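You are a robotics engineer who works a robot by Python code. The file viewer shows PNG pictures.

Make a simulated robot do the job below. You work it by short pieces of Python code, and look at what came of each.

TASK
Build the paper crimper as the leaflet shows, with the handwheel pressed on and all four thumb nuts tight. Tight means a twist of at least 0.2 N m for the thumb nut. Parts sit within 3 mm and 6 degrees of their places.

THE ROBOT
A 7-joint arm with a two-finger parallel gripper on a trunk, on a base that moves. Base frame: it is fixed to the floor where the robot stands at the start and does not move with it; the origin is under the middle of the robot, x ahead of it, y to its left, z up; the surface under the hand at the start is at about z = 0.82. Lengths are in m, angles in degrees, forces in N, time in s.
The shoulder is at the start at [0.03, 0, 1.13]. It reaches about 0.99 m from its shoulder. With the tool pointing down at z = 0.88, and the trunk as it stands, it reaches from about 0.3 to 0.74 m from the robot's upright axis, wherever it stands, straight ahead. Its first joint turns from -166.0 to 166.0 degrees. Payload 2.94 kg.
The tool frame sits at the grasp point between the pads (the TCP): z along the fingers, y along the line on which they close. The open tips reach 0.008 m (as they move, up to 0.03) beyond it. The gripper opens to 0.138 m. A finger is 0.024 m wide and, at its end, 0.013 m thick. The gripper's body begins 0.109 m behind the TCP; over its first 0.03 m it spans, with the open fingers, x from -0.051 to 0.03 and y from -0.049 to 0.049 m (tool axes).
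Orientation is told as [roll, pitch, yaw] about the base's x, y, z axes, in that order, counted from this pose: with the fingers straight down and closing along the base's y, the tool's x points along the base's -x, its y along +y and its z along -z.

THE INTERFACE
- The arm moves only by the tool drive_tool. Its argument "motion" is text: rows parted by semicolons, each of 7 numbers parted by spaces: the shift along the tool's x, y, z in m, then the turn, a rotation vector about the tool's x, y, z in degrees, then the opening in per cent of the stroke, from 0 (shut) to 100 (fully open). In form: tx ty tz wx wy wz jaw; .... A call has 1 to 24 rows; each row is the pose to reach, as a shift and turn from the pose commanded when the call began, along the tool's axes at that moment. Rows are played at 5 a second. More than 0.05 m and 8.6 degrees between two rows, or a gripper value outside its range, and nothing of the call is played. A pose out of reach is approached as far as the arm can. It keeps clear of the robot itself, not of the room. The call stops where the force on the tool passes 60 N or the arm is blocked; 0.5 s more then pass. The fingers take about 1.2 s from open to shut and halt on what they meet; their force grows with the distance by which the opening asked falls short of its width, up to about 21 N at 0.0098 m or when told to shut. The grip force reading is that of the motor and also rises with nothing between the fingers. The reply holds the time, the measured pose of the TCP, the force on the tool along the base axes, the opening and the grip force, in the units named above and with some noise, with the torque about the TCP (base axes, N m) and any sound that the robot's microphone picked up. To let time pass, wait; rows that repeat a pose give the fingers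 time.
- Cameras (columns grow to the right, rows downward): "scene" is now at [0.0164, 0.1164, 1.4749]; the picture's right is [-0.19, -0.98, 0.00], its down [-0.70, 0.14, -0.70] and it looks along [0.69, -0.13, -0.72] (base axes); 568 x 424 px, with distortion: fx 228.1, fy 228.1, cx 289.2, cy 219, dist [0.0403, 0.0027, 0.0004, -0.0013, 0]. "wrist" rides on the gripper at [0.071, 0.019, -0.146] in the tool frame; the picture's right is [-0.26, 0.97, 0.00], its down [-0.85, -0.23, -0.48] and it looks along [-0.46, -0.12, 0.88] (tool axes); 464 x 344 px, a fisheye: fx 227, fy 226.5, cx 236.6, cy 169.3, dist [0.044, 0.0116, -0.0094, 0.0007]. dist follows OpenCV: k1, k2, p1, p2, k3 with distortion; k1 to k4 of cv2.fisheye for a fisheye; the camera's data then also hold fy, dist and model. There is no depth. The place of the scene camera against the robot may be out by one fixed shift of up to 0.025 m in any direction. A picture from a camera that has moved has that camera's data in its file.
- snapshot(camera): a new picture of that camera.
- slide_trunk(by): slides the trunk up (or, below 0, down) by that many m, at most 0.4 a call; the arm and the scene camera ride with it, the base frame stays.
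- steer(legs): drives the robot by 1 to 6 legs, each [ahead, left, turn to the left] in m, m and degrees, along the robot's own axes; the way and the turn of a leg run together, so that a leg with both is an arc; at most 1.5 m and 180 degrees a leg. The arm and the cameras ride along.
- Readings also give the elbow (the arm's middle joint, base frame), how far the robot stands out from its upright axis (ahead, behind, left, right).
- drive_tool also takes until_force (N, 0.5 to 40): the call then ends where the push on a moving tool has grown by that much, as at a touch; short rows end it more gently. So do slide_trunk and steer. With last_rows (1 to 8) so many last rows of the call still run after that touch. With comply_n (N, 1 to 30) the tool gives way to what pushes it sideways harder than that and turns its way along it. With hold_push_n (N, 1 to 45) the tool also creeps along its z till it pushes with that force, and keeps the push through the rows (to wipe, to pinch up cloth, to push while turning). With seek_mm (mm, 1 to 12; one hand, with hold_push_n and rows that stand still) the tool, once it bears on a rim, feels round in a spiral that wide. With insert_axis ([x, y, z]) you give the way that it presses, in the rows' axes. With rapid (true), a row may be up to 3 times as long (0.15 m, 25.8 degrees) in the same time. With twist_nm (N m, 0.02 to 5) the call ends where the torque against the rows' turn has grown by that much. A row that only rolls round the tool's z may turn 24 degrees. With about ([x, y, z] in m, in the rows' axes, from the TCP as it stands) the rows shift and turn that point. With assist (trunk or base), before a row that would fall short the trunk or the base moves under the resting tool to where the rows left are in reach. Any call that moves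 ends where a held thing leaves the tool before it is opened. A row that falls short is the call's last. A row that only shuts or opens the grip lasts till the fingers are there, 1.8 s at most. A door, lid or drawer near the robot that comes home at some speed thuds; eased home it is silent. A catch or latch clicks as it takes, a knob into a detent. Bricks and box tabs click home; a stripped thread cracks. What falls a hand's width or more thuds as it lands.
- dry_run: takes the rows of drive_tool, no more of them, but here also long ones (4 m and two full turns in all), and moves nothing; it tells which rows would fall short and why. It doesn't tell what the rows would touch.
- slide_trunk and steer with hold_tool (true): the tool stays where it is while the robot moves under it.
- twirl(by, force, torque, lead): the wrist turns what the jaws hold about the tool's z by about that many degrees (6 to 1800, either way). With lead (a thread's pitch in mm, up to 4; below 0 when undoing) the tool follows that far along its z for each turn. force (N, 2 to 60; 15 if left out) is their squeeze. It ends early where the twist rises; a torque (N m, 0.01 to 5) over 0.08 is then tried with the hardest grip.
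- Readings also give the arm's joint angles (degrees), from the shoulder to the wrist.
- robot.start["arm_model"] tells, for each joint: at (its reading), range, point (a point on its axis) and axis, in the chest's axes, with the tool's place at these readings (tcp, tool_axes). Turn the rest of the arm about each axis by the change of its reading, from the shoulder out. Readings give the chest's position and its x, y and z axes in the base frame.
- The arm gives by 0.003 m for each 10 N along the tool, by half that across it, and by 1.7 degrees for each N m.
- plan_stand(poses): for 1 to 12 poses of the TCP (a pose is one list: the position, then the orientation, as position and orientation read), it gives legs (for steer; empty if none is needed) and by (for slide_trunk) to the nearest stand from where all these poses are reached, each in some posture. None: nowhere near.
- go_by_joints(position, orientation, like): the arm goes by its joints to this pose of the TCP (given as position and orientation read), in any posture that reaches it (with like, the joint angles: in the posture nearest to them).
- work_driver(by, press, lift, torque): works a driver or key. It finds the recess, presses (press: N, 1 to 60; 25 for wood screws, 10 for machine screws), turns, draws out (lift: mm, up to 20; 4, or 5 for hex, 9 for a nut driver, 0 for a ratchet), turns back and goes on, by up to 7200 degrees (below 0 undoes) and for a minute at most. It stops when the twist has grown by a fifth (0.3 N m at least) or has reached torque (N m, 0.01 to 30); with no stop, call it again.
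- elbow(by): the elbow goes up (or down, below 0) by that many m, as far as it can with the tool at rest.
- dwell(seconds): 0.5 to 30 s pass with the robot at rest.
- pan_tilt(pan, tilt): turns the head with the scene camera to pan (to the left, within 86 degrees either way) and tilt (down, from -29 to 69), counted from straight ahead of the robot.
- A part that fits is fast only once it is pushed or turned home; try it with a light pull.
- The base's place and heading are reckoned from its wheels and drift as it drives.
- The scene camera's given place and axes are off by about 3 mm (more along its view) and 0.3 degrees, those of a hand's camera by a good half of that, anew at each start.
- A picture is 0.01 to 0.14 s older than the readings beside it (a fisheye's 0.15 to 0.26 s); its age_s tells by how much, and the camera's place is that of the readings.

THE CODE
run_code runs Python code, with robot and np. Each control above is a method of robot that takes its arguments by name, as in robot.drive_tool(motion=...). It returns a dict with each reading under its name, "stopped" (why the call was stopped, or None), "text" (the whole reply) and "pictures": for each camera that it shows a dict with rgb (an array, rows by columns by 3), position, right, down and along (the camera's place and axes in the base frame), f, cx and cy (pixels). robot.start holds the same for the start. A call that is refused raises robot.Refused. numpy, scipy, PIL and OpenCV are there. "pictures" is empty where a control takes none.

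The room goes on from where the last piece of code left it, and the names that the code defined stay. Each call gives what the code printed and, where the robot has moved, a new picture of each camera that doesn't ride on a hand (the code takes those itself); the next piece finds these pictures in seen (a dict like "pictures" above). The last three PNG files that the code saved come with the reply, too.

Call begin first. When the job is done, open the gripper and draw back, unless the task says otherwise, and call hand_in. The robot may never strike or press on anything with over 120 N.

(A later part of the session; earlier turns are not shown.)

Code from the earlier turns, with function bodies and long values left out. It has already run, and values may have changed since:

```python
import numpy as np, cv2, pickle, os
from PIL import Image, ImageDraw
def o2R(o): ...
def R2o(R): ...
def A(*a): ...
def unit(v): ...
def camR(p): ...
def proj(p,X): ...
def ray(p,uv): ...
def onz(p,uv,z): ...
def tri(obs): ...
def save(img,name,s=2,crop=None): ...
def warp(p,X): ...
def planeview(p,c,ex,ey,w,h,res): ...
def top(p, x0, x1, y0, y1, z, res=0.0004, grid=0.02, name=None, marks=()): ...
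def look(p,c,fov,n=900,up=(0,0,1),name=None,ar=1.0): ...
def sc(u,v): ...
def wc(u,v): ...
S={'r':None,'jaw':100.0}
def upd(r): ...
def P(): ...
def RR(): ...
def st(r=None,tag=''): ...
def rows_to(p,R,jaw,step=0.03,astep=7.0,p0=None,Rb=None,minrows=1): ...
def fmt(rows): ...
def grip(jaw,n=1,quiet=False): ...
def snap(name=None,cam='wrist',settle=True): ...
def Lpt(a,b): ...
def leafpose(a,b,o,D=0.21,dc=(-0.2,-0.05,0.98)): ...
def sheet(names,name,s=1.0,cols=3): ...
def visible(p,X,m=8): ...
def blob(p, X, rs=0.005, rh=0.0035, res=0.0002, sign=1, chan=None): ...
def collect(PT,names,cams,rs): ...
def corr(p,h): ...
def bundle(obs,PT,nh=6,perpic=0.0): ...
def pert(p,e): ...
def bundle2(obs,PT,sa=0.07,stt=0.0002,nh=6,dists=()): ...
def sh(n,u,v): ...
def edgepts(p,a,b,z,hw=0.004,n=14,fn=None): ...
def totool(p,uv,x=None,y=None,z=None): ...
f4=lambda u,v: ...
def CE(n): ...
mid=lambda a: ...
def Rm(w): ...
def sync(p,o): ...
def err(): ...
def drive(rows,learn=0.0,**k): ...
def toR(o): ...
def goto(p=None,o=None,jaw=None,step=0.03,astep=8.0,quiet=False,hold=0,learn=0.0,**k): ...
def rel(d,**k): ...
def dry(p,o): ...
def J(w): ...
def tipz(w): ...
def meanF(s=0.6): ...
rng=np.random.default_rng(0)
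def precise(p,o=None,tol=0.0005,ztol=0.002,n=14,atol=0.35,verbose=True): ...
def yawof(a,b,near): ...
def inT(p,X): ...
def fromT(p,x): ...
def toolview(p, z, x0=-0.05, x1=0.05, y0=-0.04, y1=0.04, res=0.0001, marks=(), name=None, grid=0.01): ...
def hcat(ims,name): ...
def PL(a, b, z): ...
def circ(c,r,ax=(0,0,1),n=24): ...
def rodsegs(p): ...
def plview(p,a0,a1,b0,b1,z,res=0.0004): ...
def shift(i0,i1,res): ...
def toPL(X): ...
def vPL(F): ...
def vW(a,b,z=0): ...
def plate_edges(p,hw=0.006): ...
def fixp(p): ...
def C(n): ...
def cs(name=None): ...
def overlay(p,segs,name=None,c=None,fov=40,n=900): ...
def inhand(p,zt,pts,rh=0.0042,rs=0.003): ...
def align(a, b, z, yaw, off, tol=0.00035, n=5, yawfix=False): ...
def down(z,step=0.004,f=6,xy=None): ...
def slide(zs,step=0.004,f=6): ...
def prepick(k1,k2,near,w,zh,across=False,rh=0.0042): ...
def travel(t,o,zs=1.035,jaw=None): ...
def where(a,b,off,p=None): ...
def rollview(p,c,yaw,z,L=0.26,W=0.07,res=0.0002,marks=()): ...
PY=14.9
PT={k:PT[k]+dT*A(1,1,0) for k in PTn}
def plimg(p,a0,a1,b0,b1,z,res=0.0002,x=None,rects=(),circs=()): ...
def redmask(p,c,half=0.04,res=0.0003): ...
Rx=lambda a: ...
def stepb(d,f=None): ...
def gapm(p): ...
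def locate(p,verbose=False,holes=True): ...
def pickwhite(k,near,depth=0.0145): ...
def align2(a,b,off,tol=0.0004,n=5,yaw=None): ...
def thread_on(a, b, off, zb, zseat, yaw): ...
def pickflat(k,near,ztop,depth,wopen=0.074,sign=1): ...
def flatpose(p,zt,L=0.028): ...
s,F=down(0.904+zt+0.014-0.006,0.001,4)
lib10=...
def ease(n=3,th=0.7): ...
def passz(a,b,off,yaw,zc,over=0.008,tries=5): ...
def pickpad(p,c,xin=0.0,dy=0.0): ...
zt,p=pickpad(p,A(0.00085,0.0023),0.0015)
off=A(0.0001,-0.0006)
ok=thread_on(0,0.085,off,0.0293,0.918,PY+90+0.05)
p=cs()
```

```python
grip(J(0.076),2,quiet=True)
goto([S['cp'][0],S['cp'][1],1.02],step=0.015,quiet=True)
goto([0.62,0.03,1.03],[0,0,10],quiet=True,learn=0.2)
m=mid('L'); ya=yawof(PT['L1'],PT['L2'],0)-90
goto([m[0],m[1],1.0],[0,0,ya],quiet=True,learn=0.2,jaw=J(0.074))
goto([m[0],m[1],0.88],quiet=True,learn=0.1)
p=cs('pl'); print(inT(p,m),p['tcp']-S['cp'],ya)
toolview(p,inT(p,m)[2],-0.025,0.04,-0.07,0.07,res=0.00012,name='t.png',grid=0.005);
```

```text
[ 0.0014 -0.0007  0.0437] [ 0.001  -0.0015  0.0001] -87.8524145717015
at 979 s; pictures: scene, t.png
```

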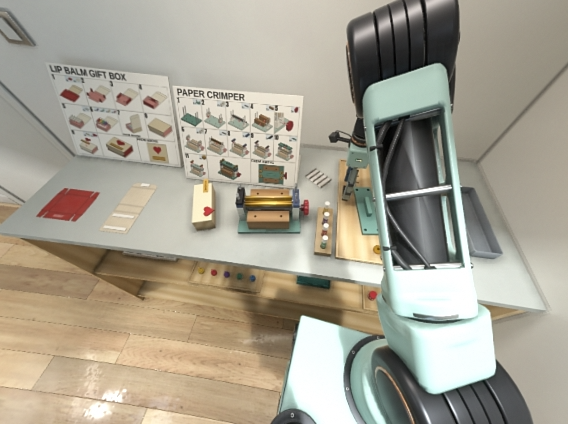

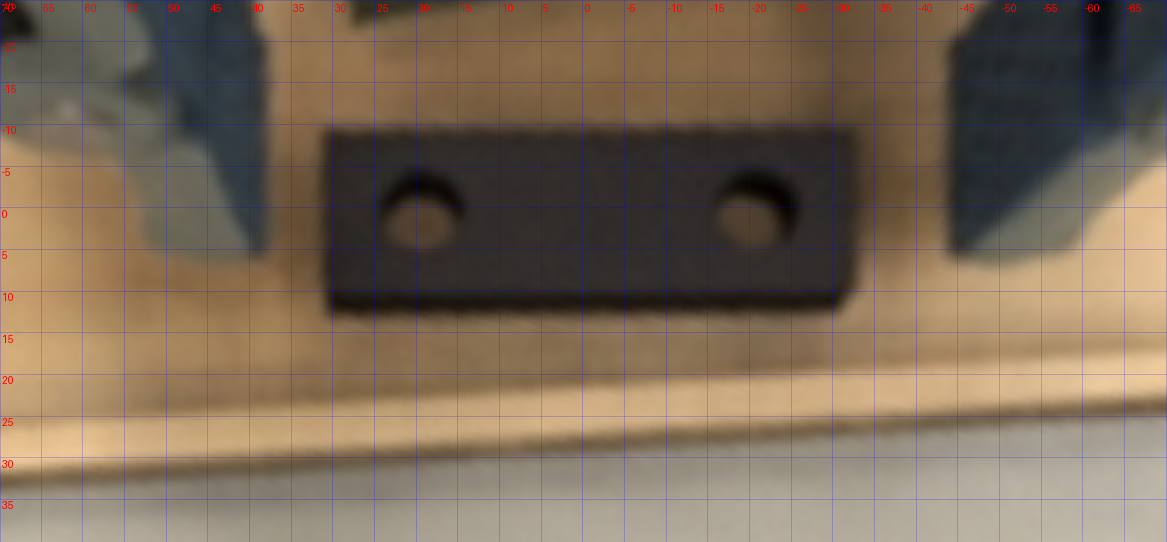

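```python
zt,p=pickpad(p,A(0.0005,-0.0008),0.0005,-0.2)
flatpose(p,zt)
toolview(p,zt,-0.025,0.03,-0.05,0.05,res=0.0001,name='t.png',grid=0.005);
```

```text
down 0.861 at 0.862 F [-0.4  0.1  0. ] T [ 0.02  0.01 -0.04] w 0.0695 
 t 984.5 p [0.7386, -0.0557, 0.8563] o [-0.3, 0.1, -88.0] F [0.5, 0.3, 0.2] T [0.02, -0.06, 0.0] w 0.0695 g 0.0 stop: stopped in row 11: the force on the tool changed by as much as was asked; the commanded pose now lies on the row's line, as far along as the tool got
  down 0.853 at 0.8563 F [0.1 0.  0.9] T [ 0.   -0.03  0.04] w 0.0695 STOP
top in tool z 0.020998780585777088
grip t 987.1 p [0.7388, -0.0571, 0.8573] o [-0.3, 0.1, -88.0] F [-0.1, -0.8, 0.0] T [0.01, -0.01, 0.01] w 0.0639 g 20.8 stop: None
   > mean force: [-0.06, -0.25, 0.12]
far edge -9.63 yaw 2.68
at 989 s; pictures: scene, t.png
```

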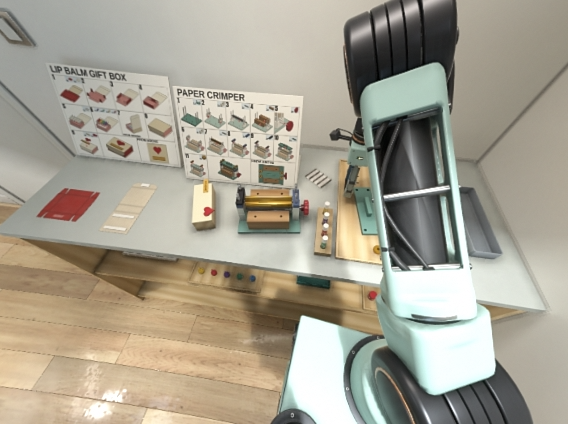

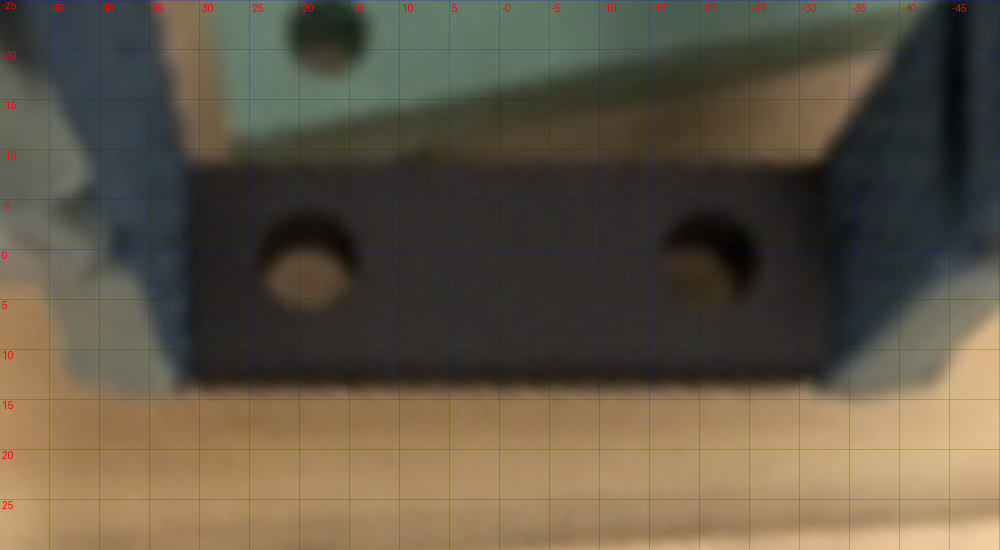

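```python
off=A(0.0011,-0.0006)
ok=thread_on(0,-0.0845,off,0.0293,0.918,PY-90-0.1); print(ok)
p=cs(); locate(p,True); overlay(p,[],'t.png',PL(0,-0.07,0.91),60,700);
```

```text
travel err (array([ 0.902 ,  0.7582, -0.765 ]), array([-0.1861,  0.0384,  0.1699]))
  align2 0 [-0.04 -1.45] yaw 0.17 z 0.9906 tilt [-0.2 -0.2]
  align2 1 [-0.01 -1.43] yaw 0.18 z 0.9906 tilt [-0.2 -0.2]
  align2 2 [-0.04  0.56] yaw 0.15 z 0.9902 tilt [-0.1 -0.2]
  align2 3 [-0.05  0.51] yaw 0.16 z 0.9902 tilt [-0.1 -0.2]
  down 0.9773 at 0.9756 F [-0.4 -1.2 -0.3] T [-0.04  0.   -0.03] w 0.0639 
  down 0.9693 at 0.9683 F [-0.2 -0.3 -0.4] T [ 0.01 -0.01  0.02] w 0.0639 
  align2 0 [-0.47  0.51] yaw 0.17 z 0.9689 tilt [-0.2 -0.2]
  align2 1 [-0.28 -0.45] yaw 0.12 z 0.9703 tilt [-0.2 -0.2]
  align2 2 [-0.27 -0.43] yaw 0.14 z 0.9702 tilt [-0.2 -0.2]
  align2 3 [-0.23 -0.41] yaw 0.15 z 0.9702 tilt [-0.2 -0.2]
  down 0.9583 at 0.9574 F [ 0.1  0.2 -0. ] T [-0.01 -0.01  0.01] w 0.0639 
  down 0.9523 at 0.9513 F [-0.1  0.1 -0.2] T [0.02 0.   0.02] w 0.0639 
 t 1015.8 p [0.6031, 0.0978, 0.9484] o [-0.2, -0.2, -75.1] F [0.0, 0.8, 0.9] T [-0.02, 0.01, -0.04] w 0.0639 g 20.6 stop: stopped in row 9: the force on the tool changed by as much as was asked; the commanded pose now lies on the row's line, as far along as the tool got
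  down 0.9413 at 0.9484 F [-0.  -0.   0.6] T [0.01 0.02 0.  ] w 0.0639 STOP
underside at 0.9191 expected 0.918
True
n [2, 3, 0, 6] holes 3 shift mm [-0.04 -0.62] yaw 0.1 scale -0.0047 rms 0.68
at 1017 s; pictures: scene, t.png
```

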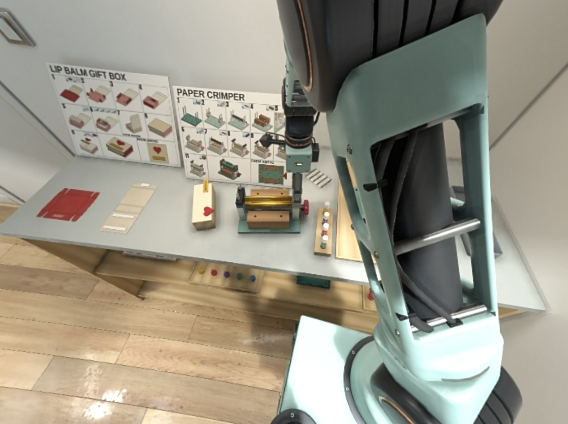

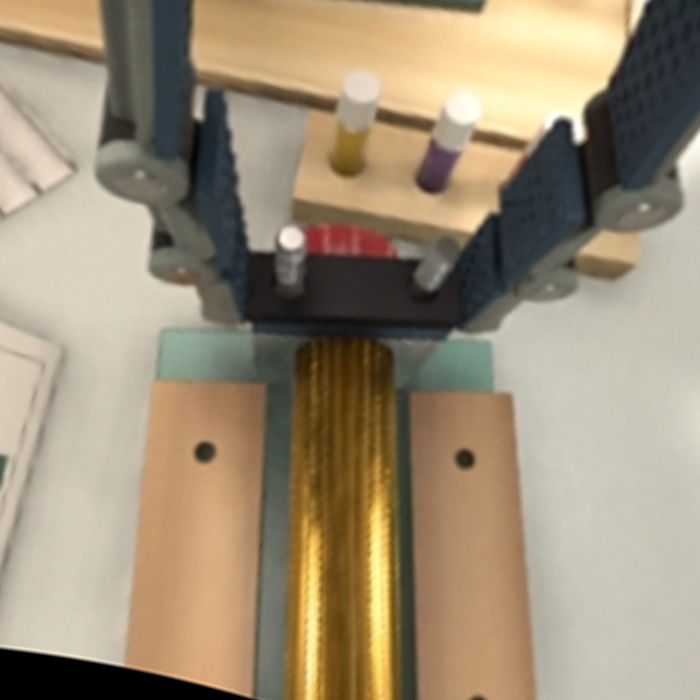

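```python
grip(J(0.076),2,quiet=True)
goto([S['cp'][0],S['cp'][1],1.02],step=0.015,quiet=True)
m=np.mean([PT['T%d'%i] for i in (1,2,3,4)],0); ya=(yawof(PT['T3'],PT['T1'],0)+yawof(PT['T4'],PT['T2'],0))/2
goto([m[0],m[1],1.0],[0,0,ya],quiet=True,learn=0.2,jaw=J(0.072))
goto([m[0],m[1],0.895],quiet=True,learn=0.1)
p=cs('pt'); print(inT(p,m),p['tcp']-S['cp'],ya)
for i in (1,2,3,4):
    b=blob(p,PT['T%d'%i],0.003,0.0042); print(i,(inT(p,b['X'])*1000).round(1),round(b['dia']*1000,1))
toolview(p,inT(p,m)[2],-0.11,0.11,-0.06,0.06,res=0.0002,name='t.png');
```

```text
[0.0003 0.0004 0.0546] [ 0.0004 -0.0001  0.0001] 13.879950332038764
1 [-84.4  21.   54.7] 8.9
2 [-84.4 -18.9  54.7] 8.7
3 [85.  21.7 54.5] 9.9
4 [ 85.2 -18.2  54.6] 9.7
at 1023 s; pictures: scene, t.png
```

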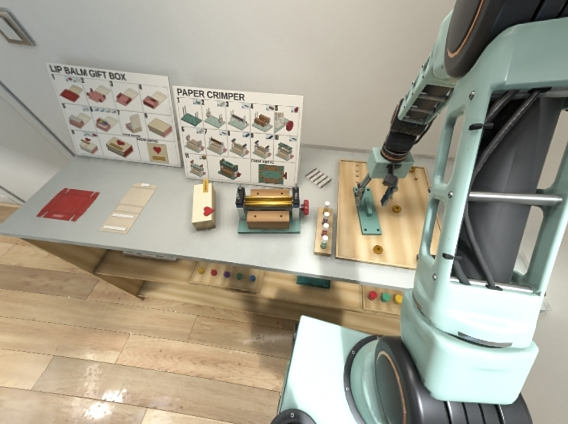

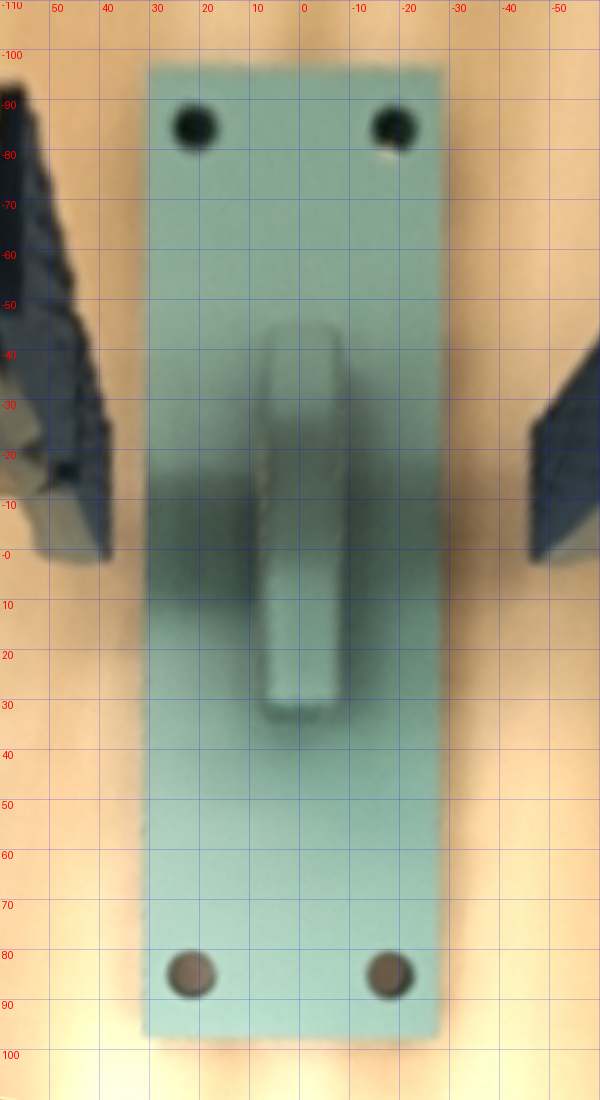

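```python
d=p['R']@A(0.00035,0.002,0)
goto(S['cp']+d*A(1,1,0),Rm([0,0,-0.2])@S['cR'],quiet=True,jaw=J(0.068),hold=1)
s,F=down(0.8597,0.003,3)
if not s:
    p=cs(); zt=(p['tcp'][2]+P()[2]+S['cp'][2])/3-0.8403; print('top in tool z',zt)
    grip(0,2)
    rel([0,0,0.04],step=0.006,quiet=True); print(meanF(1.0),S['r']['wrist_torque'])
    p=cs('ht'); ht=inhand(p,zt,[(0.085,0.02),(0.085,-0.02),(-0.085,0.02),(-0.085,-0.02)])
    toolview(p,zt,-0.11,0.11,-0.05,0.05,res=0.0002,name='t.png',marks=[(x,y-0.0006,0.0048) for x in(.085,-.085) for y in (.02,-.02)]);
```

```text
down 0.8597 at 0.8586 F [-0.  -0.3 -0. ] T [ 0.   -0.02  0.  ] w 0.0671 
top in tool z 0.01888193692960105
grip t 1028.8 p [0.678, -0.1333, 0.8588] o [-0.1, 0.2, 13.6] F [-0.3, -0.2, -0.9] T [0.04, -0.04, -0.04] w 0.0602 g 20.2 stop: None
   > mean force: [-0.01, -0.1, 0.01]
[ 0.08 -0.07 -4.28] [0.02, -0.01, -0.02]
  hole [84.   19.79] dia 6.7 con -16
  hole [ 84.04 -21.79] dia 9.5 con 1
  hole [-84.85  19.5 ] dia 8.9 con 113
  hole [-84.94 -20.2 ] dia 9.0 con 102
at 1032 s; pictures: scene, t.png
```

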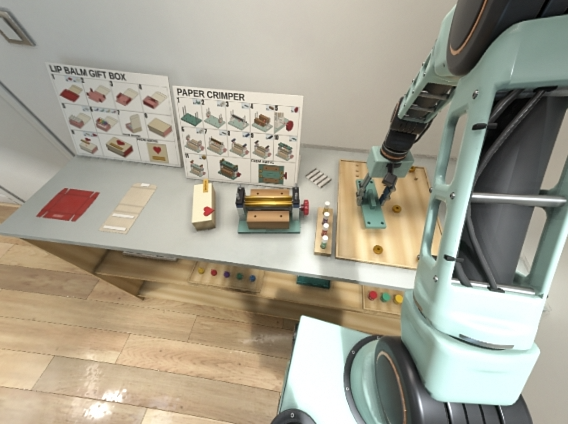

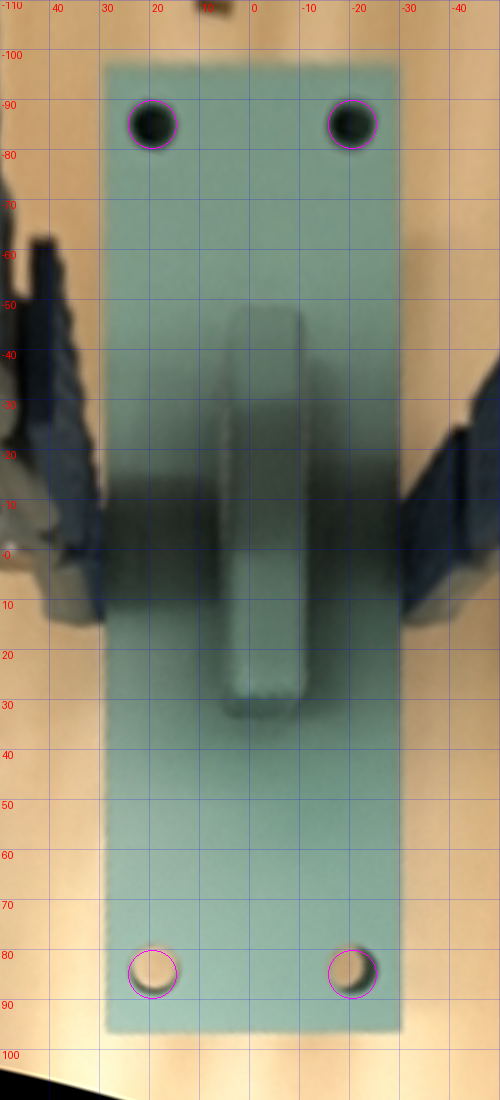

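```python
offT=A(-0.0006,-0.00065); YT=PY+90-0.135; ztT=0.0195; zbT=0.0312
goto([S['cp'][0],S['cp'][1],1.0],quiet=True,step=0.015,learn=0.1)
goto([0.62,-0.08,1.03],[0,0,YT],quiet=True,step=0.02,learn=0.3)
goto(PL(0,0,1.03),quiet=True,step=0.02,learn=0.3)
p=align2(0,0,offT,tol=0.0008,n=3,yaw=YT); locate(p,True)
s,F=down(0.9915,0.004,3)
p=align2(0,0,offT,tol=0.0004,n=4,yaw=YT); locate(p,True)
def tview(p):
    i1=toolview(p,ztT,-0.11,0.11,-0.06,0.06,res=0.00025)
    i2=toolview(p,ztT,0.07,0.10,-0.035,0.035,res=0.0001,grid=0.005)
    i3=toolview(p,p['tcp'][2]-0.956,0.07,0.10,-0.035,0.035,res=0.0001,grid=0.005)
    i4=toolview(p,ztT,-0.10,-0.072,-0.035,0.035,res=0.0001,grid=0.005)
    hcat([i1,np.vstack([i4,i2,i3])],'t.png')
tview(p)
```

```text
align2 0 [-1.51  0.89] yaw 0.47 z 1.0284 tilt [-0.3  0.1]
  align2 1 [ 1.14 -0.98] yaw -0.61 z 1.0281 tilt [-0.1  0.2]
  align2 2 [0.44 0.34] yaw -0.12 z 1.0286 tilt [-0.1  0.1]
n [4, 0, 0, 6] holes 1 shift mm [1.73 0.19] yaw 0.08 scale -0.005 rms 1.54
  down 0.9915 at 0.9915 F [ 0.3 -0.  -4.2] T [-0.02  0.01 -0.01] w 0.0602 
  align2 0 [ 0.39 -1.4 ] yaw -0.89 z 0.9908 tilt [-0.1 -0. ]
  align2 1 [ 1.32 -1.32] yaw -0.88 z 0.9921 tilt [-0.1  0.1]
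  align2 2 [-2.48  1.31] yaw 1.41 z 0.9908 tilt [-0.2  0.1]
  align2 3 [ 0.92 -0.66] yaw -1.01 z 0.9915 tilt [-0.2  0.1]
n [4, 6, 1, 5] holes 0 shift mm [-0.76  1.5 ] yaw 1.28 scale -0.001 rms 1.26
at 1049 s; pictures: scene, t.png
```

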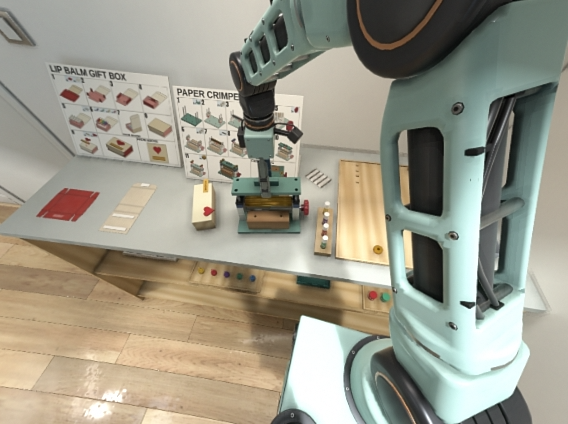

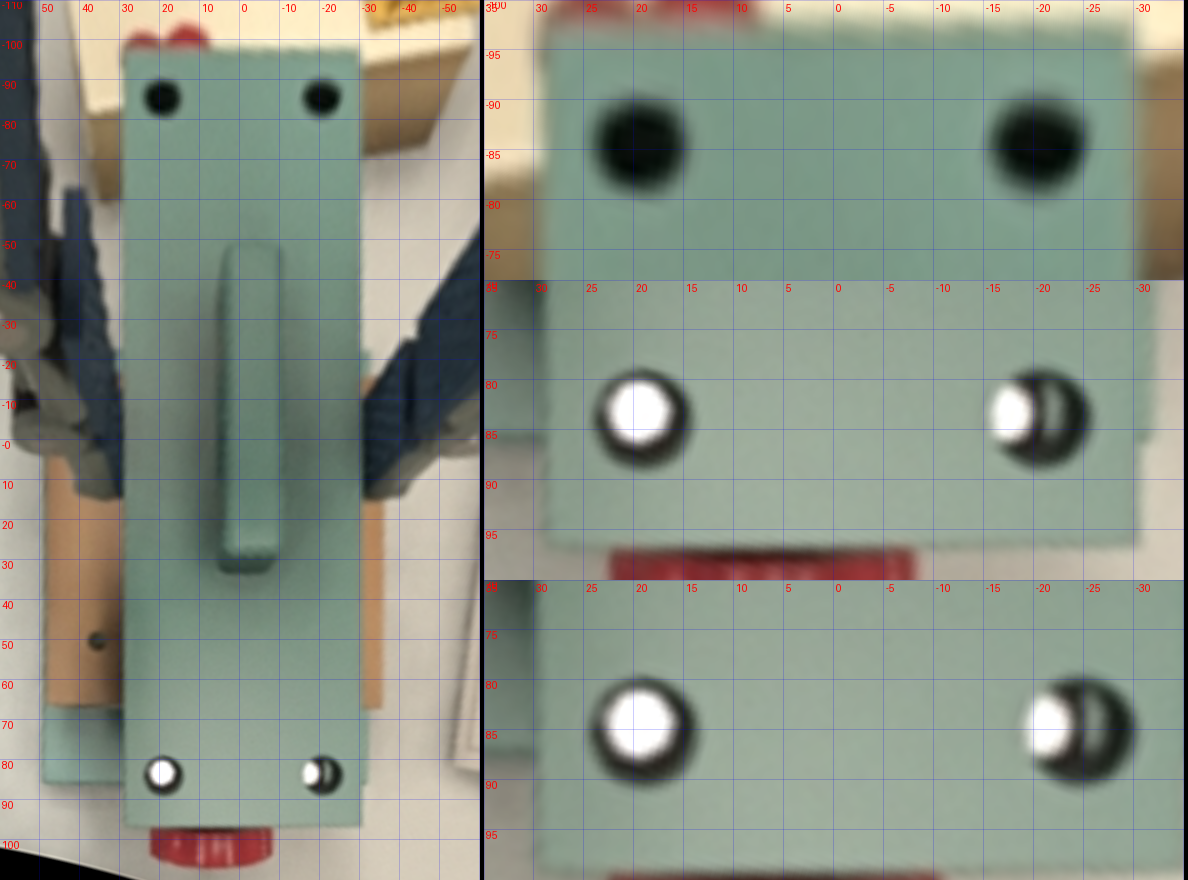

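```python
print(R2o(S['cR']),S['r']['orientation'],R2o(p['R']))
c_al=S['cp'].copy()
goto(S['cp']+vW(0.017,0,0.001),[0,0,YT],quiet=True)
p=cs('t1'); print(R2o(S['cR']),S['r']['orientation'],R2o(p['R']),p['tcp'][2])
zr=p['tcp'][2]-0.956
b=blob(p,fromT(p,[0.0845,0.0365,zr]),0.004,0.003,0.0001,sign=-1); print(inT(p,b['X'])*1000,b['dia'])
hcat([toolview(p,zr,-0.105,-0.055,0.02,0.06,res=0.00007,grid=0.005),toolview(p,zr,0.06,0.11,0.02,0.06,res=0.00007,grid=0.005)],'t.png')
```

```text
[ -0.102    0.081  105.1554] [0.0, 0.1, 104.9] [ -0.1547   0.1485 105.0356]
[  0.      0.    104.765] [-0.1, 0.2, 104.5] [ -0.0819   0.1854 104.5308] 0.9930771016595251
[83.9988 34.8672 37.0778] 0.006742838518084145
at 1050 s; pictures: scene, t.png
```

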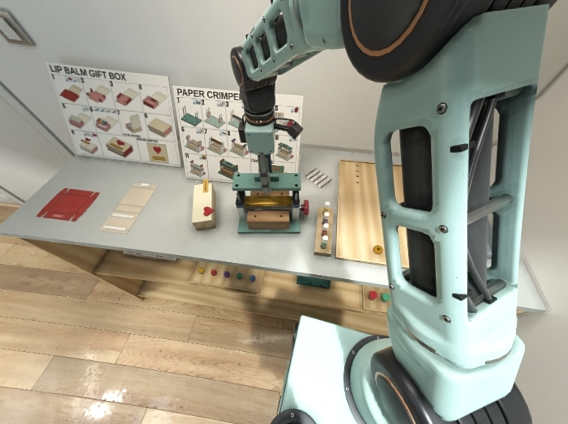

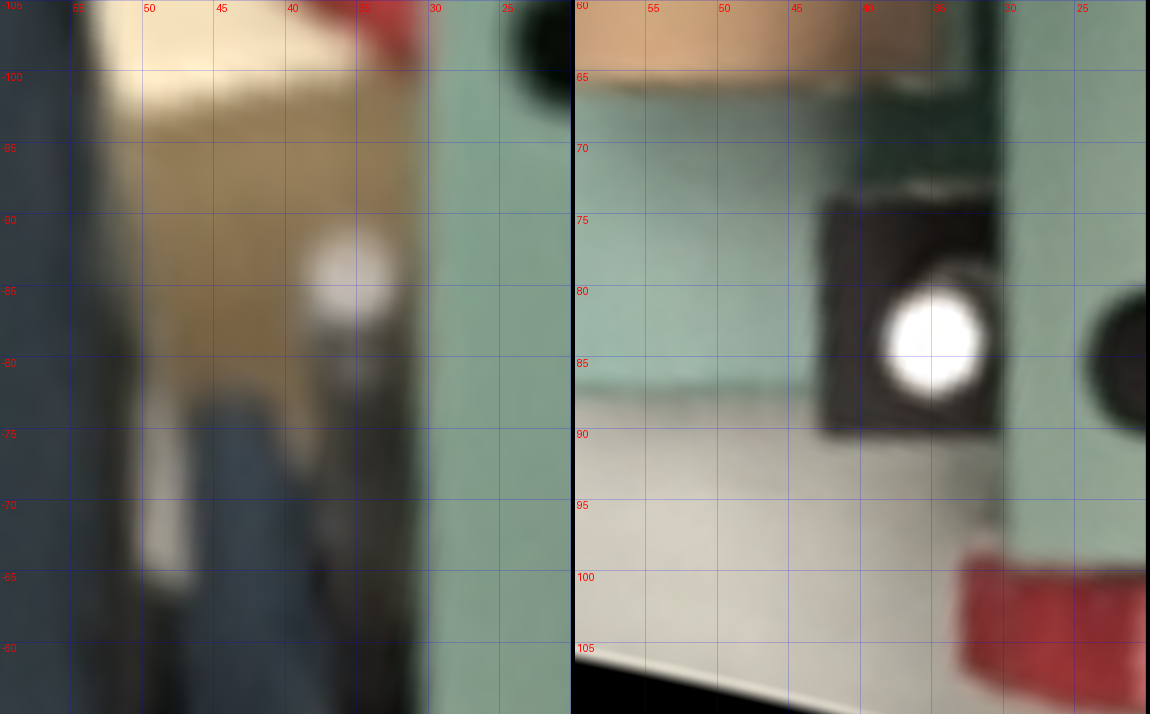

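```python
def rodthru(n=6,tol=0.00035,move=True):
    for i in range(n):
        p=cs('t2'); zr=p['tcp'][2]-0.956
        b=blob(p,fromT(p,[0.0842,0.0191,zr]),0.003,0.003,0.0001,sign=-1); e=inT(p,b['X'])[:2]-A(0.0842,0.0191)
        print('  rod-hole',(e*1000).round(2),round(b['dia']*1000,1),S['r']['orientation'],R2o(p['R']).round(2),round(p['tcp'][2],4))
        if np.linalg.norm(e)<tol or i==n-1 or not move: break
        rel(p['R']@A(e[0],e[1],0)*0.75*A(1,1,0),quiet=True)
    return p
rel(vW(-0.016,0,-0.003),quiet=True,step=0.006)
p=rodthru()
s,F=down(0.982,0.0007,2.5)
p=rodthru(1,move=False); tview(p)
```

```text
rod-hole [-0.05  1.26] 6.5 [-0.1, 0.2, 104.5] [ -0.16   0.19 104.59] 0.9905
  rod-hole [0.16 0.42] 6.6 [-0.1, 0.2, 104.5] [ -0.1    0.12 104.54] 0.9907
  rod-hole [0.08 0.49] 6.7 [-0.1, 0.2, 104.5] [ -0.1    0.12 104.54] 0.9906
  rod-hole [ 0.19 -0.31] 6.7 [-0.1, 0.2, 104.5] [ -0.18   0.16 104.66] 0.9889
  rod-hole [ 0.16 -0.26] 6.6 [-0.1, 0.2, 104.5] [ -0.18   0.16 104.66] 0.9889
  down 0.982 at 0.983 F [ 0.4  0.1 -4.1] T [ 0.01 -0.01  0.  ] w 0.0602 
  rod-hole [0.68 0.27] 6.5 [-0.1, 0.2, 104.5] [ -0.14   0.24 104.62] 0.982
at 1059 s; pictures: scene, t.png
```

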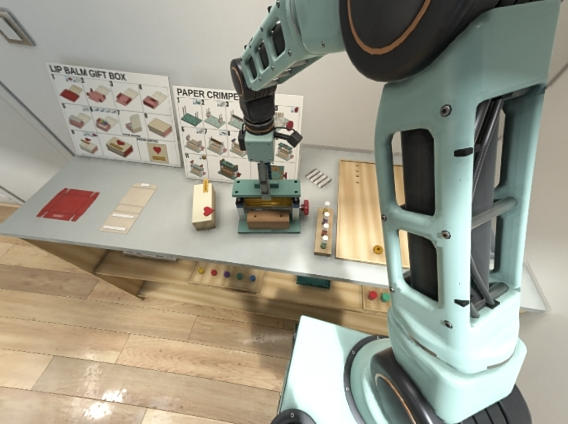

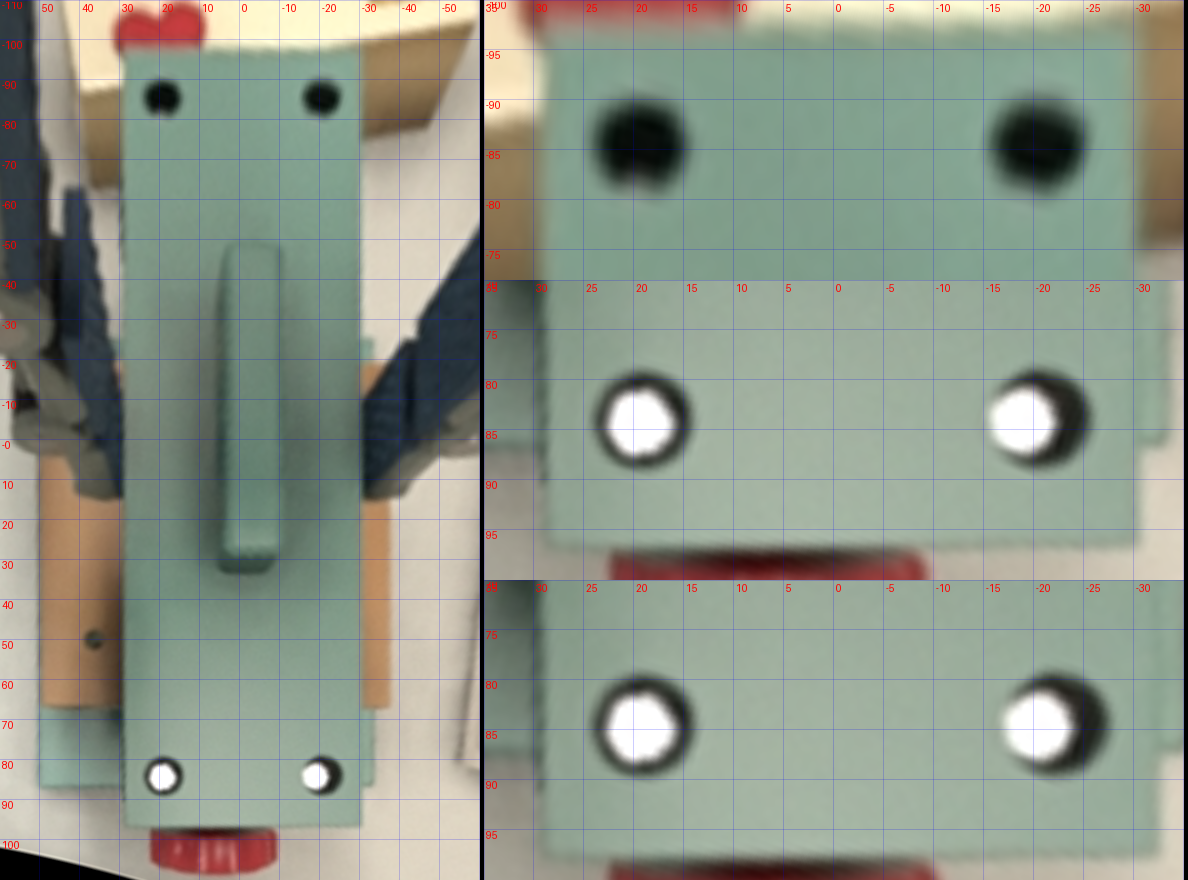

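```python
rel(p['R']@A(0.0004,0.0001,0)*A(1,1,0),quiet=True)
s,F=down(0.970,0.001,2.5)
if not s:
    p=rodthru(3)
    s,F=down(0.953,0.0007,3)
p=rodthru(1,move=False); tview(p); print('underside',P()[2]-zbT)
```

```text
down 0.97 at 0.9696 F [-0.   0.2 -4.3] T [0. 0. 0.] w 0.0602 
  rod-hole [-0.18 -0.07] 6.6 [-0.1, 0.2, 104.5] [ -0.19   0.19 104.63] 0.9699
 t 1067.4 p [0.5812, 0.1793, 0.9582] o [-0.1, 0.2, 104.5] F [0.2, -0.6, -1.5] T [-0.06, -0.03, 0.05] w 0.0602 g 20.7 stop: stopped in row 19: the force on the tool changed by as much as was asked; the commanded pose now lies on the row's line, as far along as the tool got
  down 0.953 at 0.9582 F [-0.1 -0.1 -2.7] T [ 0.06 -0.02  0.04] w 0.0602 STOP
  rod-hole [-0.37 -0.61] 6.2 [-0.1, 0.2, 104.5] [ -0.18   0.07 104.6 ] 0.9594
underside 0.927
at 1069 s; pictures: scene, t.png
```

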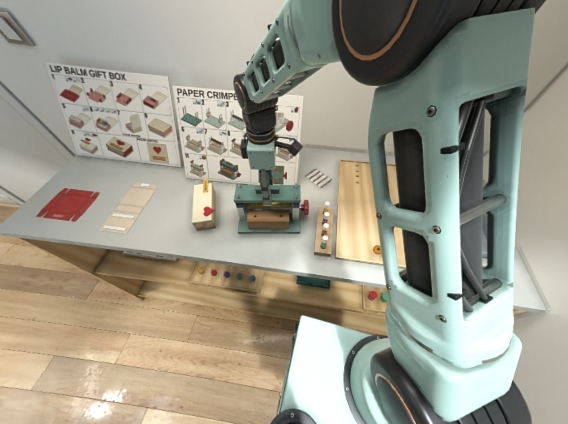

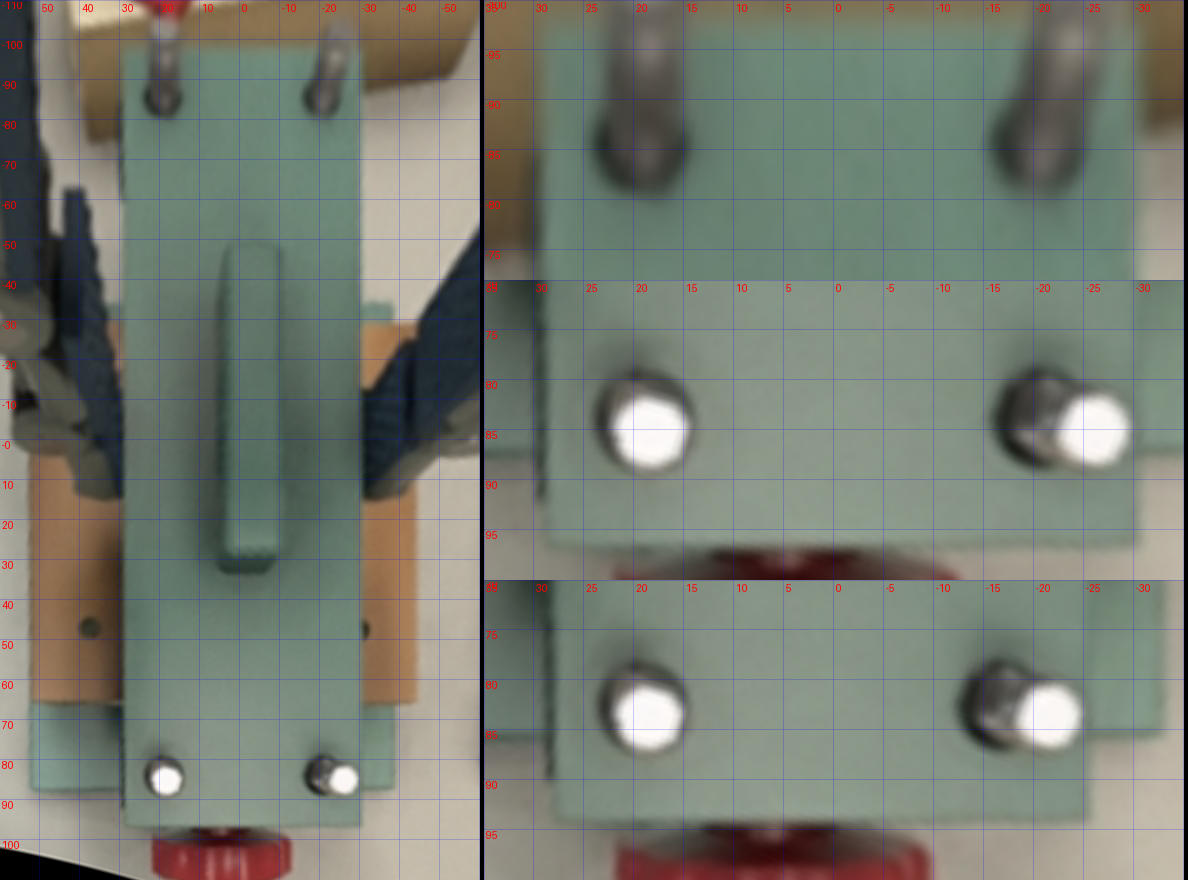

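```python
rel([0,0,-0.0007],quiet=True)
grip(J(0.075),2)
rel([0,0,0.07],step=0.012,quiet=True)
goto(PL(0.04,0,1.03),[0,0,PY],quiet=True,learn=0.15,jaw=100)
p=cs('e10')
i1=plimg(p,-0.05,0.05,-0.14,0.11,0.939,0.0002,x=np.zeros(5),rects=[(-.03,.03,-.097,.097)])
goto(PL(-0.03,0,1.03),[0,-35,PY],quiet=True,learn=0.1)
p=cs('e11'); i2=look(p,PL(0,-0.01,0.9),68,1250,ar=0.55)
Image.fromarray(np.vstack([i1,i2])).save('t.png')
ims=[]
for k,n in [('N1','wh7'),('N2','wh7'),('N2','wh10'),('N3','wh10'),('N3','wh7'),('N4','hx'),('N4','r3'),('N1','pk')]:
    p=C(n); X=PT[k]-A(0,0,0.008); ims.append(look(p,X,np.degrees(0.045/np.linalg.norm(X-p['position'])),300))
Image.fromarray(np.vstack([np.hstack(ims[:4]),np.hstack(ims[4:])])).save('x.png')
```

```text
grip t 1069.6 p [0.5814, 0.1795, 0.9583] o [-0.2, 0.2, 104.5] F [-0.1, 0.2, -0.4] T [-0.01, -0.02, 0.01] w 0.074 g 0.2 stop: None
   > mean force: [-0.21, 0.21, -1.15]
at 1078 s; pictures: scene, t.png, x.png
```

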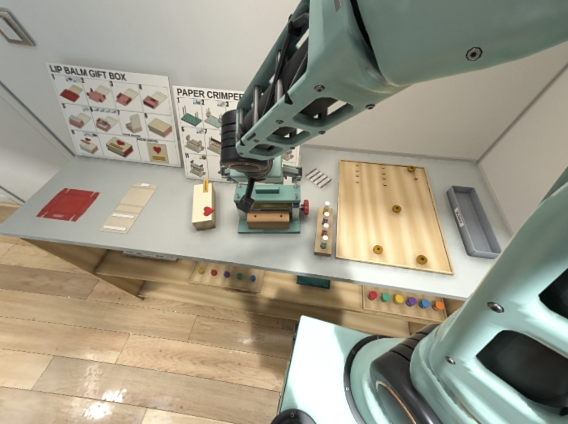

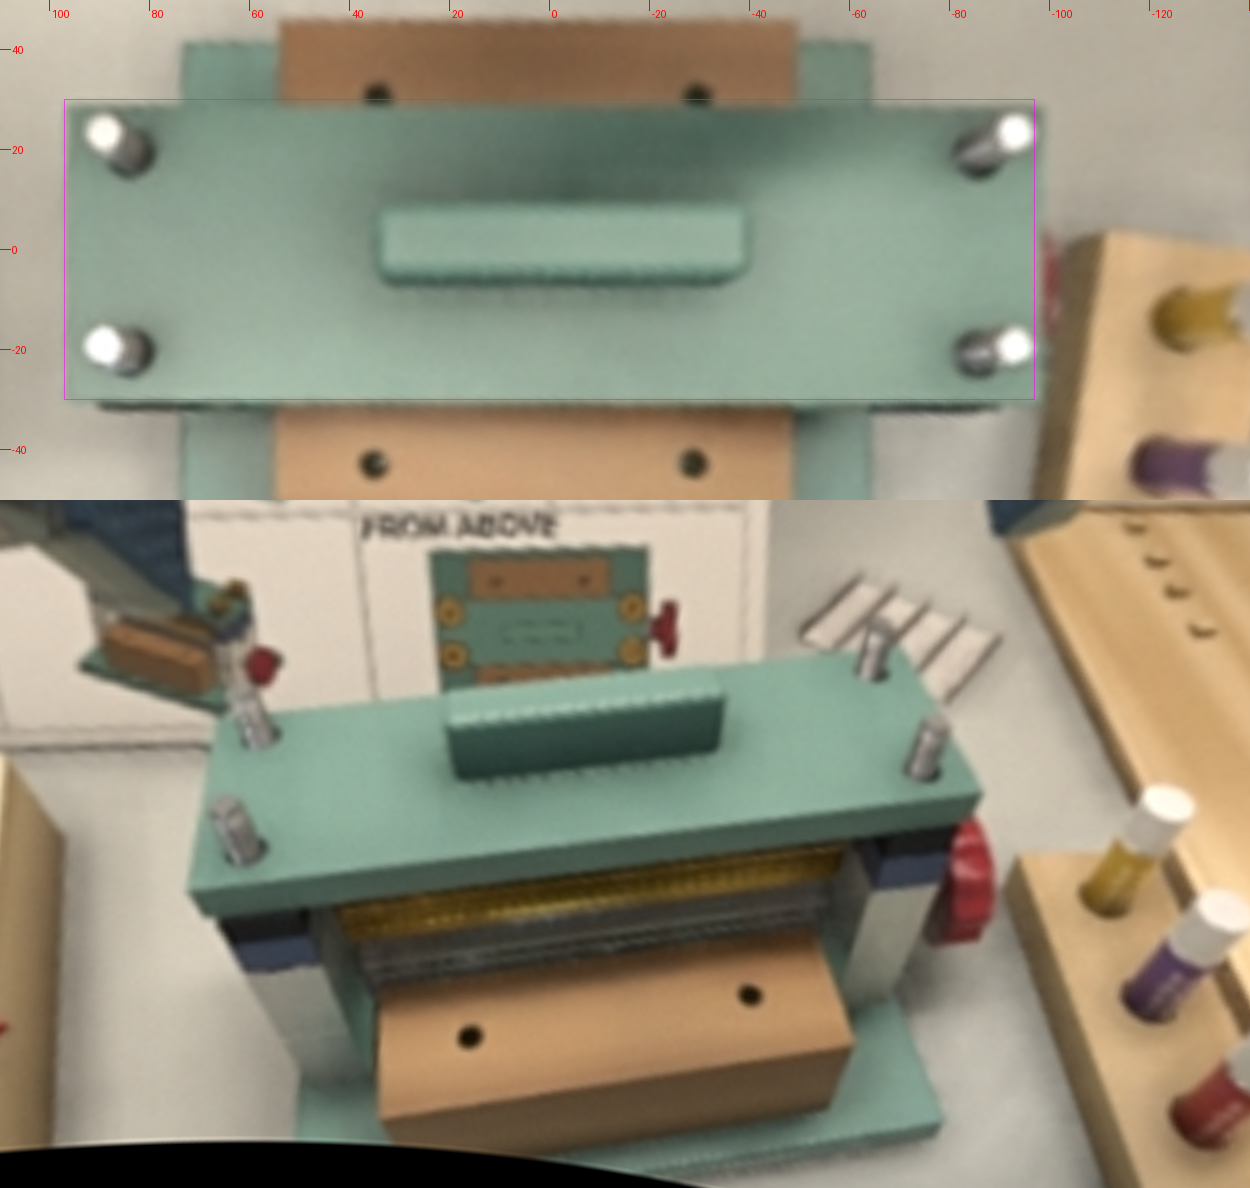

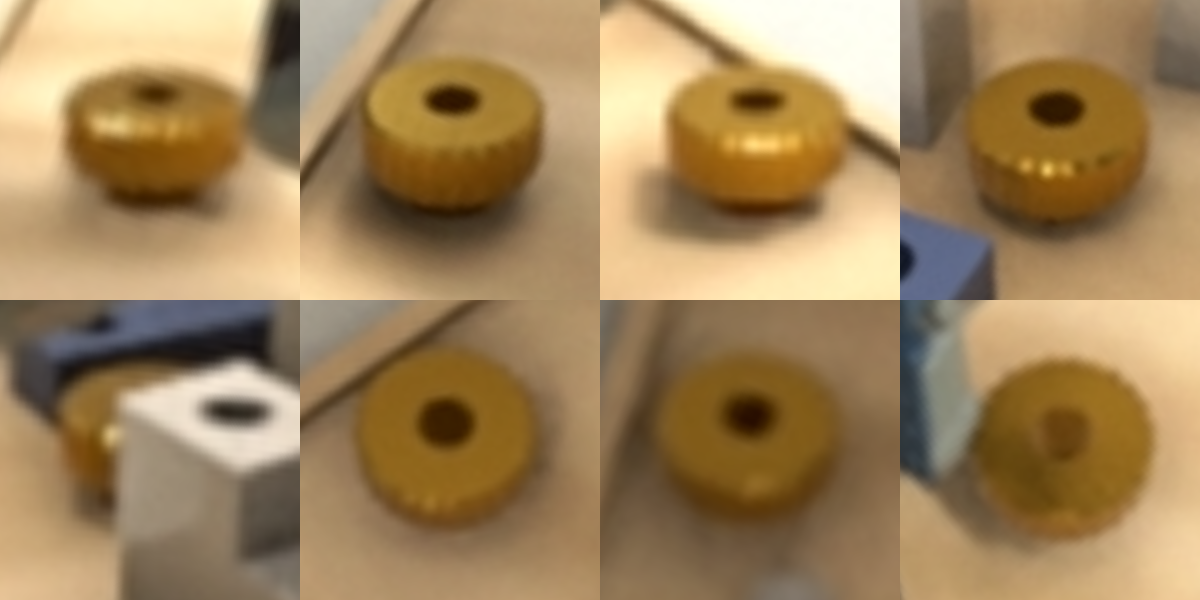

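```python
def picknut(X,yaw,depth=0.0105):
    if S['cp'][2]<1.02: goto([S['cp'][0],S['cp'][1],1.03],quiet=True)
    goto([min(X[0],0.7),min(X[1],-0.05),1.02],[0,0,yaw],quiet=True,learn=0.2,jaw=J(0.038))
    goto([X[0],X[1],0.89],quiet=True,learn=0.15)
    p=cs('pn'); b=blob(p,X,0.004,0.0036); c=inT(p,b['X']); print('nut in tool',(c*1000).round(1),round(b['dia']*1000,1))
    d=p['R']@A(c[0]+0.0003,c[1]+0.0006,0); rel(d*A(1,1,0),quiet=True)
    s,F=down(X[2]+0.0296-depth,0.003,3)
    if s: return None
    p=cs(); zt=(p['tcp'][2]+P()[2]+S['cp'][2])/3-X[2]; print('top in tool z',zt)
    grip(0,2)
    rel([0,0,0.03],step=0.008,quiet=True)
    p=cs('hn'); hb=inhand(p,zt,[(0,0)],0.0036)
    return hb[0],zt,p
goto(PL(-0.03,-0.05,1.05),[0,0,PY],quiet=True,learn=0.1)
hn,zt,p=picknut(np.r_[PT['N1'][:2],0.8445],0)
toolview(p,zt,-0.025,0.025,-0.025,0.025,res=0.00008,name='t.png',grid=0.005,marks=[(hn[0],hn[1],0.013),(hn[0],hn[1],0.0037)]);
```

```text
nut in tool [ 0.5  1.6 44.6] 8.5
  down 0.8636 at 0.8637 F [-0.3 -0.   0.1] T [-0.    0.02  0.02] w 0.0376 
top in tool z 0.019138821427157393
grip t 1088.5 p [0.5293, -0.1718, 0.8637] o [0.1, -0.2, 0.0] F [-0.3, -0.3, 0.2] T [-0.01, 0.0, -0.04] w 0.0274 g 21.1 stop: None
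   > mean force: [0.22, -0.08, 0.06]
  hole [-0.06  0.01] dia 7.4 con 12
at 1090 s; pictures: scene, t.png
```

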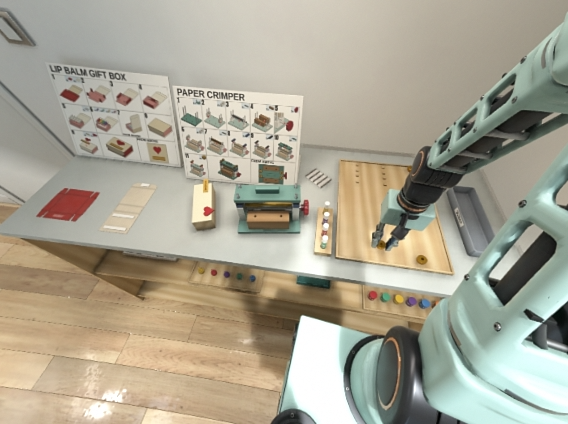

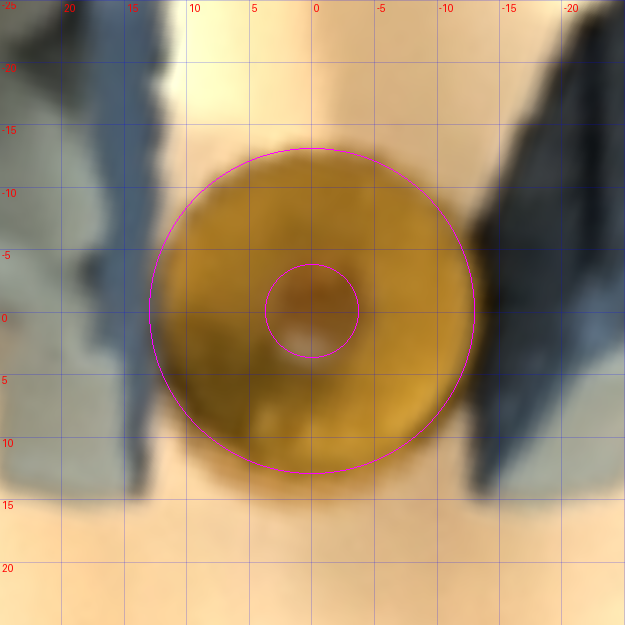

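```python
offN=A(0.0001,-0.0006); zbN=zt+0.016
def rodfix(a,b,a2,off,n=6,tol=0.00035,move=True,zr0=0.956,sign=-1,rh=0.003):
    # centres the nut over rod (a,b) by the top of its neighbour (a2,b)
    for i in range(n):
        p=cs('nf'); exp=p['tcp']+p['R']@A(off[0],off[1],0)+vW(a2-a,0); exp[2]=zr0
        bl=blob(p,exp,0.004,rh,0.0001,sign=sign); e=(bl['X']-exp)*A(1,1,0)
        print('  rod-nut',(vPL(e)[:2]*1000).round(2),'dia',round(bl['dia']*1000,1),'con',round(bl['con']),'z',round(p['tcp'][2],4),R2o(p['R']).round(1))
        if np.linalg.norm(e)<tol or i==n-1 or not move: break
        rel(e*0.75,quiet=True)
    return p,exp
travel(PL(0.02,0.085,0),[0,0,PY],zs=1.03)
goto(PL(0.02,0.0855,0.9955),quiet=True,step=0.008,learn=0.1)
p,exp=rodfix(0.02,0.085,-0.02,offN)
print(S['r']['joint angles'])
overlay(p,[circ(exp,0.0033)],'t.png',PL(0,0.08,0.956),40,700);
```

```text
travel err (array([ 0.832 , -0.8174,  0.17  ]), array([ 0.0434, -0.1644, -0.17  ]))
  rod-nut [0.23 0.17] dia 5.1 con 17 z 0.9958 [ 0.1 -0.2 14.7]
[-34.5, 39.2, 20.8, 79.2, -14.5, 64.0, 42.6]
at 1097 s; pictures: scene, t.png
```

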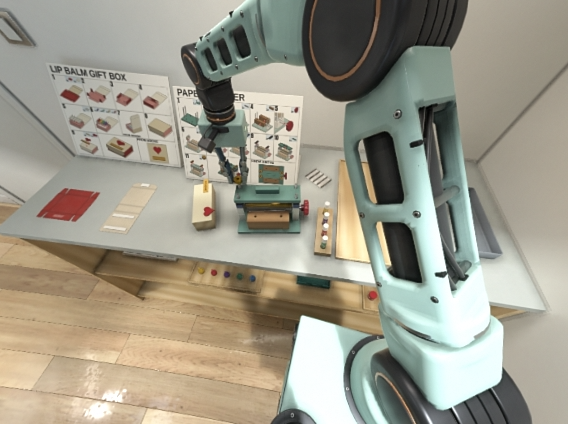

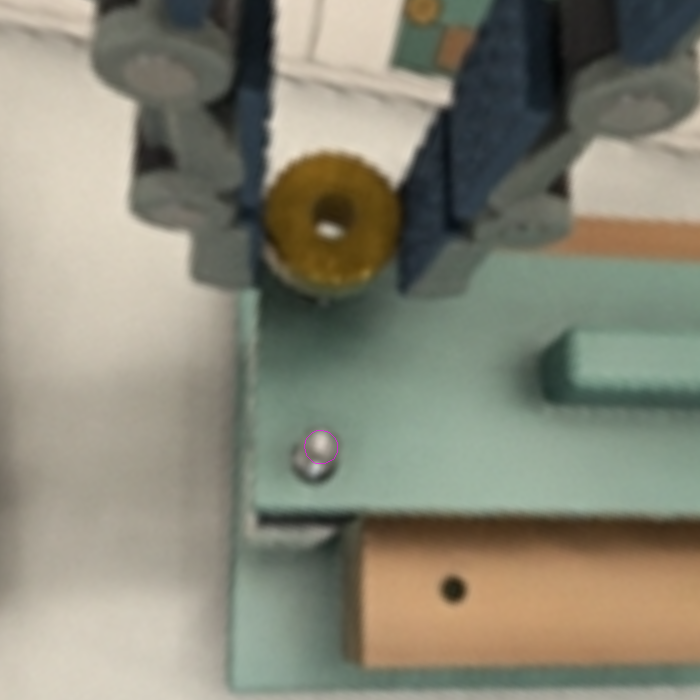

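```python
s,F=down(0.978,0.0007,3); print(S['r']['text'])
p=cs('n1'); print(p['tcp'][2],S['cp'][2],'nut underside',p['tcp'][2]-zbN)
toolview(p,p['tcp'][2]-0.956,-0.025,0.055,-0.025,0.025,res=0.0001,name='t.png',grid=0.005,marks=[(0.0401,-0.0006,0.0033)]);
```

```text
t 1102.0 p [0.5773, 0.2675, 0.9815] o [0.2, -0.3, 14.7] F [-0.9, 0.9, -1.5] T [0.07, 0.01, -0.01] w 0.0272 g 20.6 stop: stopped in row 22: the force on the tool changed by as much as was asked; the commanded pose now lies on the row's line, as far along as the tool got
  down 0.978 at 0.9815 F [-0.4  1.8 -1.5] T [ 0.08  0.03 -0.03] w 0.0272 STOP
t: 1102.6
position: [0.5773, 0.2675, 0.9815]
orientation: [0.2, -0.2, 14.7]
wrist_force: [-1.4, 1.7, -1.4]
mean force: [-0.86, 1.61, -1.46]
wrist_torque: [0.07, 0.05, -0.03]
gripper_width: 0.0272
finger_force: 20.6
joint angles: [-34.6, 40.0, 20.5, 80.4, -14.7, 62.0, 42.8]
elbow: [0.3957, -0.0035, 1.3855]
trunk travel left (down, up): [-0.351, 0.102]
robot x, y, heading: [0.1612, -0.157, -0.3]
stands out: [0.469, 0.283, 0.479, 0.283]
chest position: [0.1617, -0.1569, 1.1314]
chest axes: [[1.0, -0.0004, 0.0], [0.0004, 1.0, -0.0003], [0.0, 0.0003, 1.0]]
head pan, tilt: [14.9, 54.9]
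stops so far: 1
0.9807331515289908 0.9815 nut underside 0.9455943301018334
at 1103 s; pictures: scene, t.png
```

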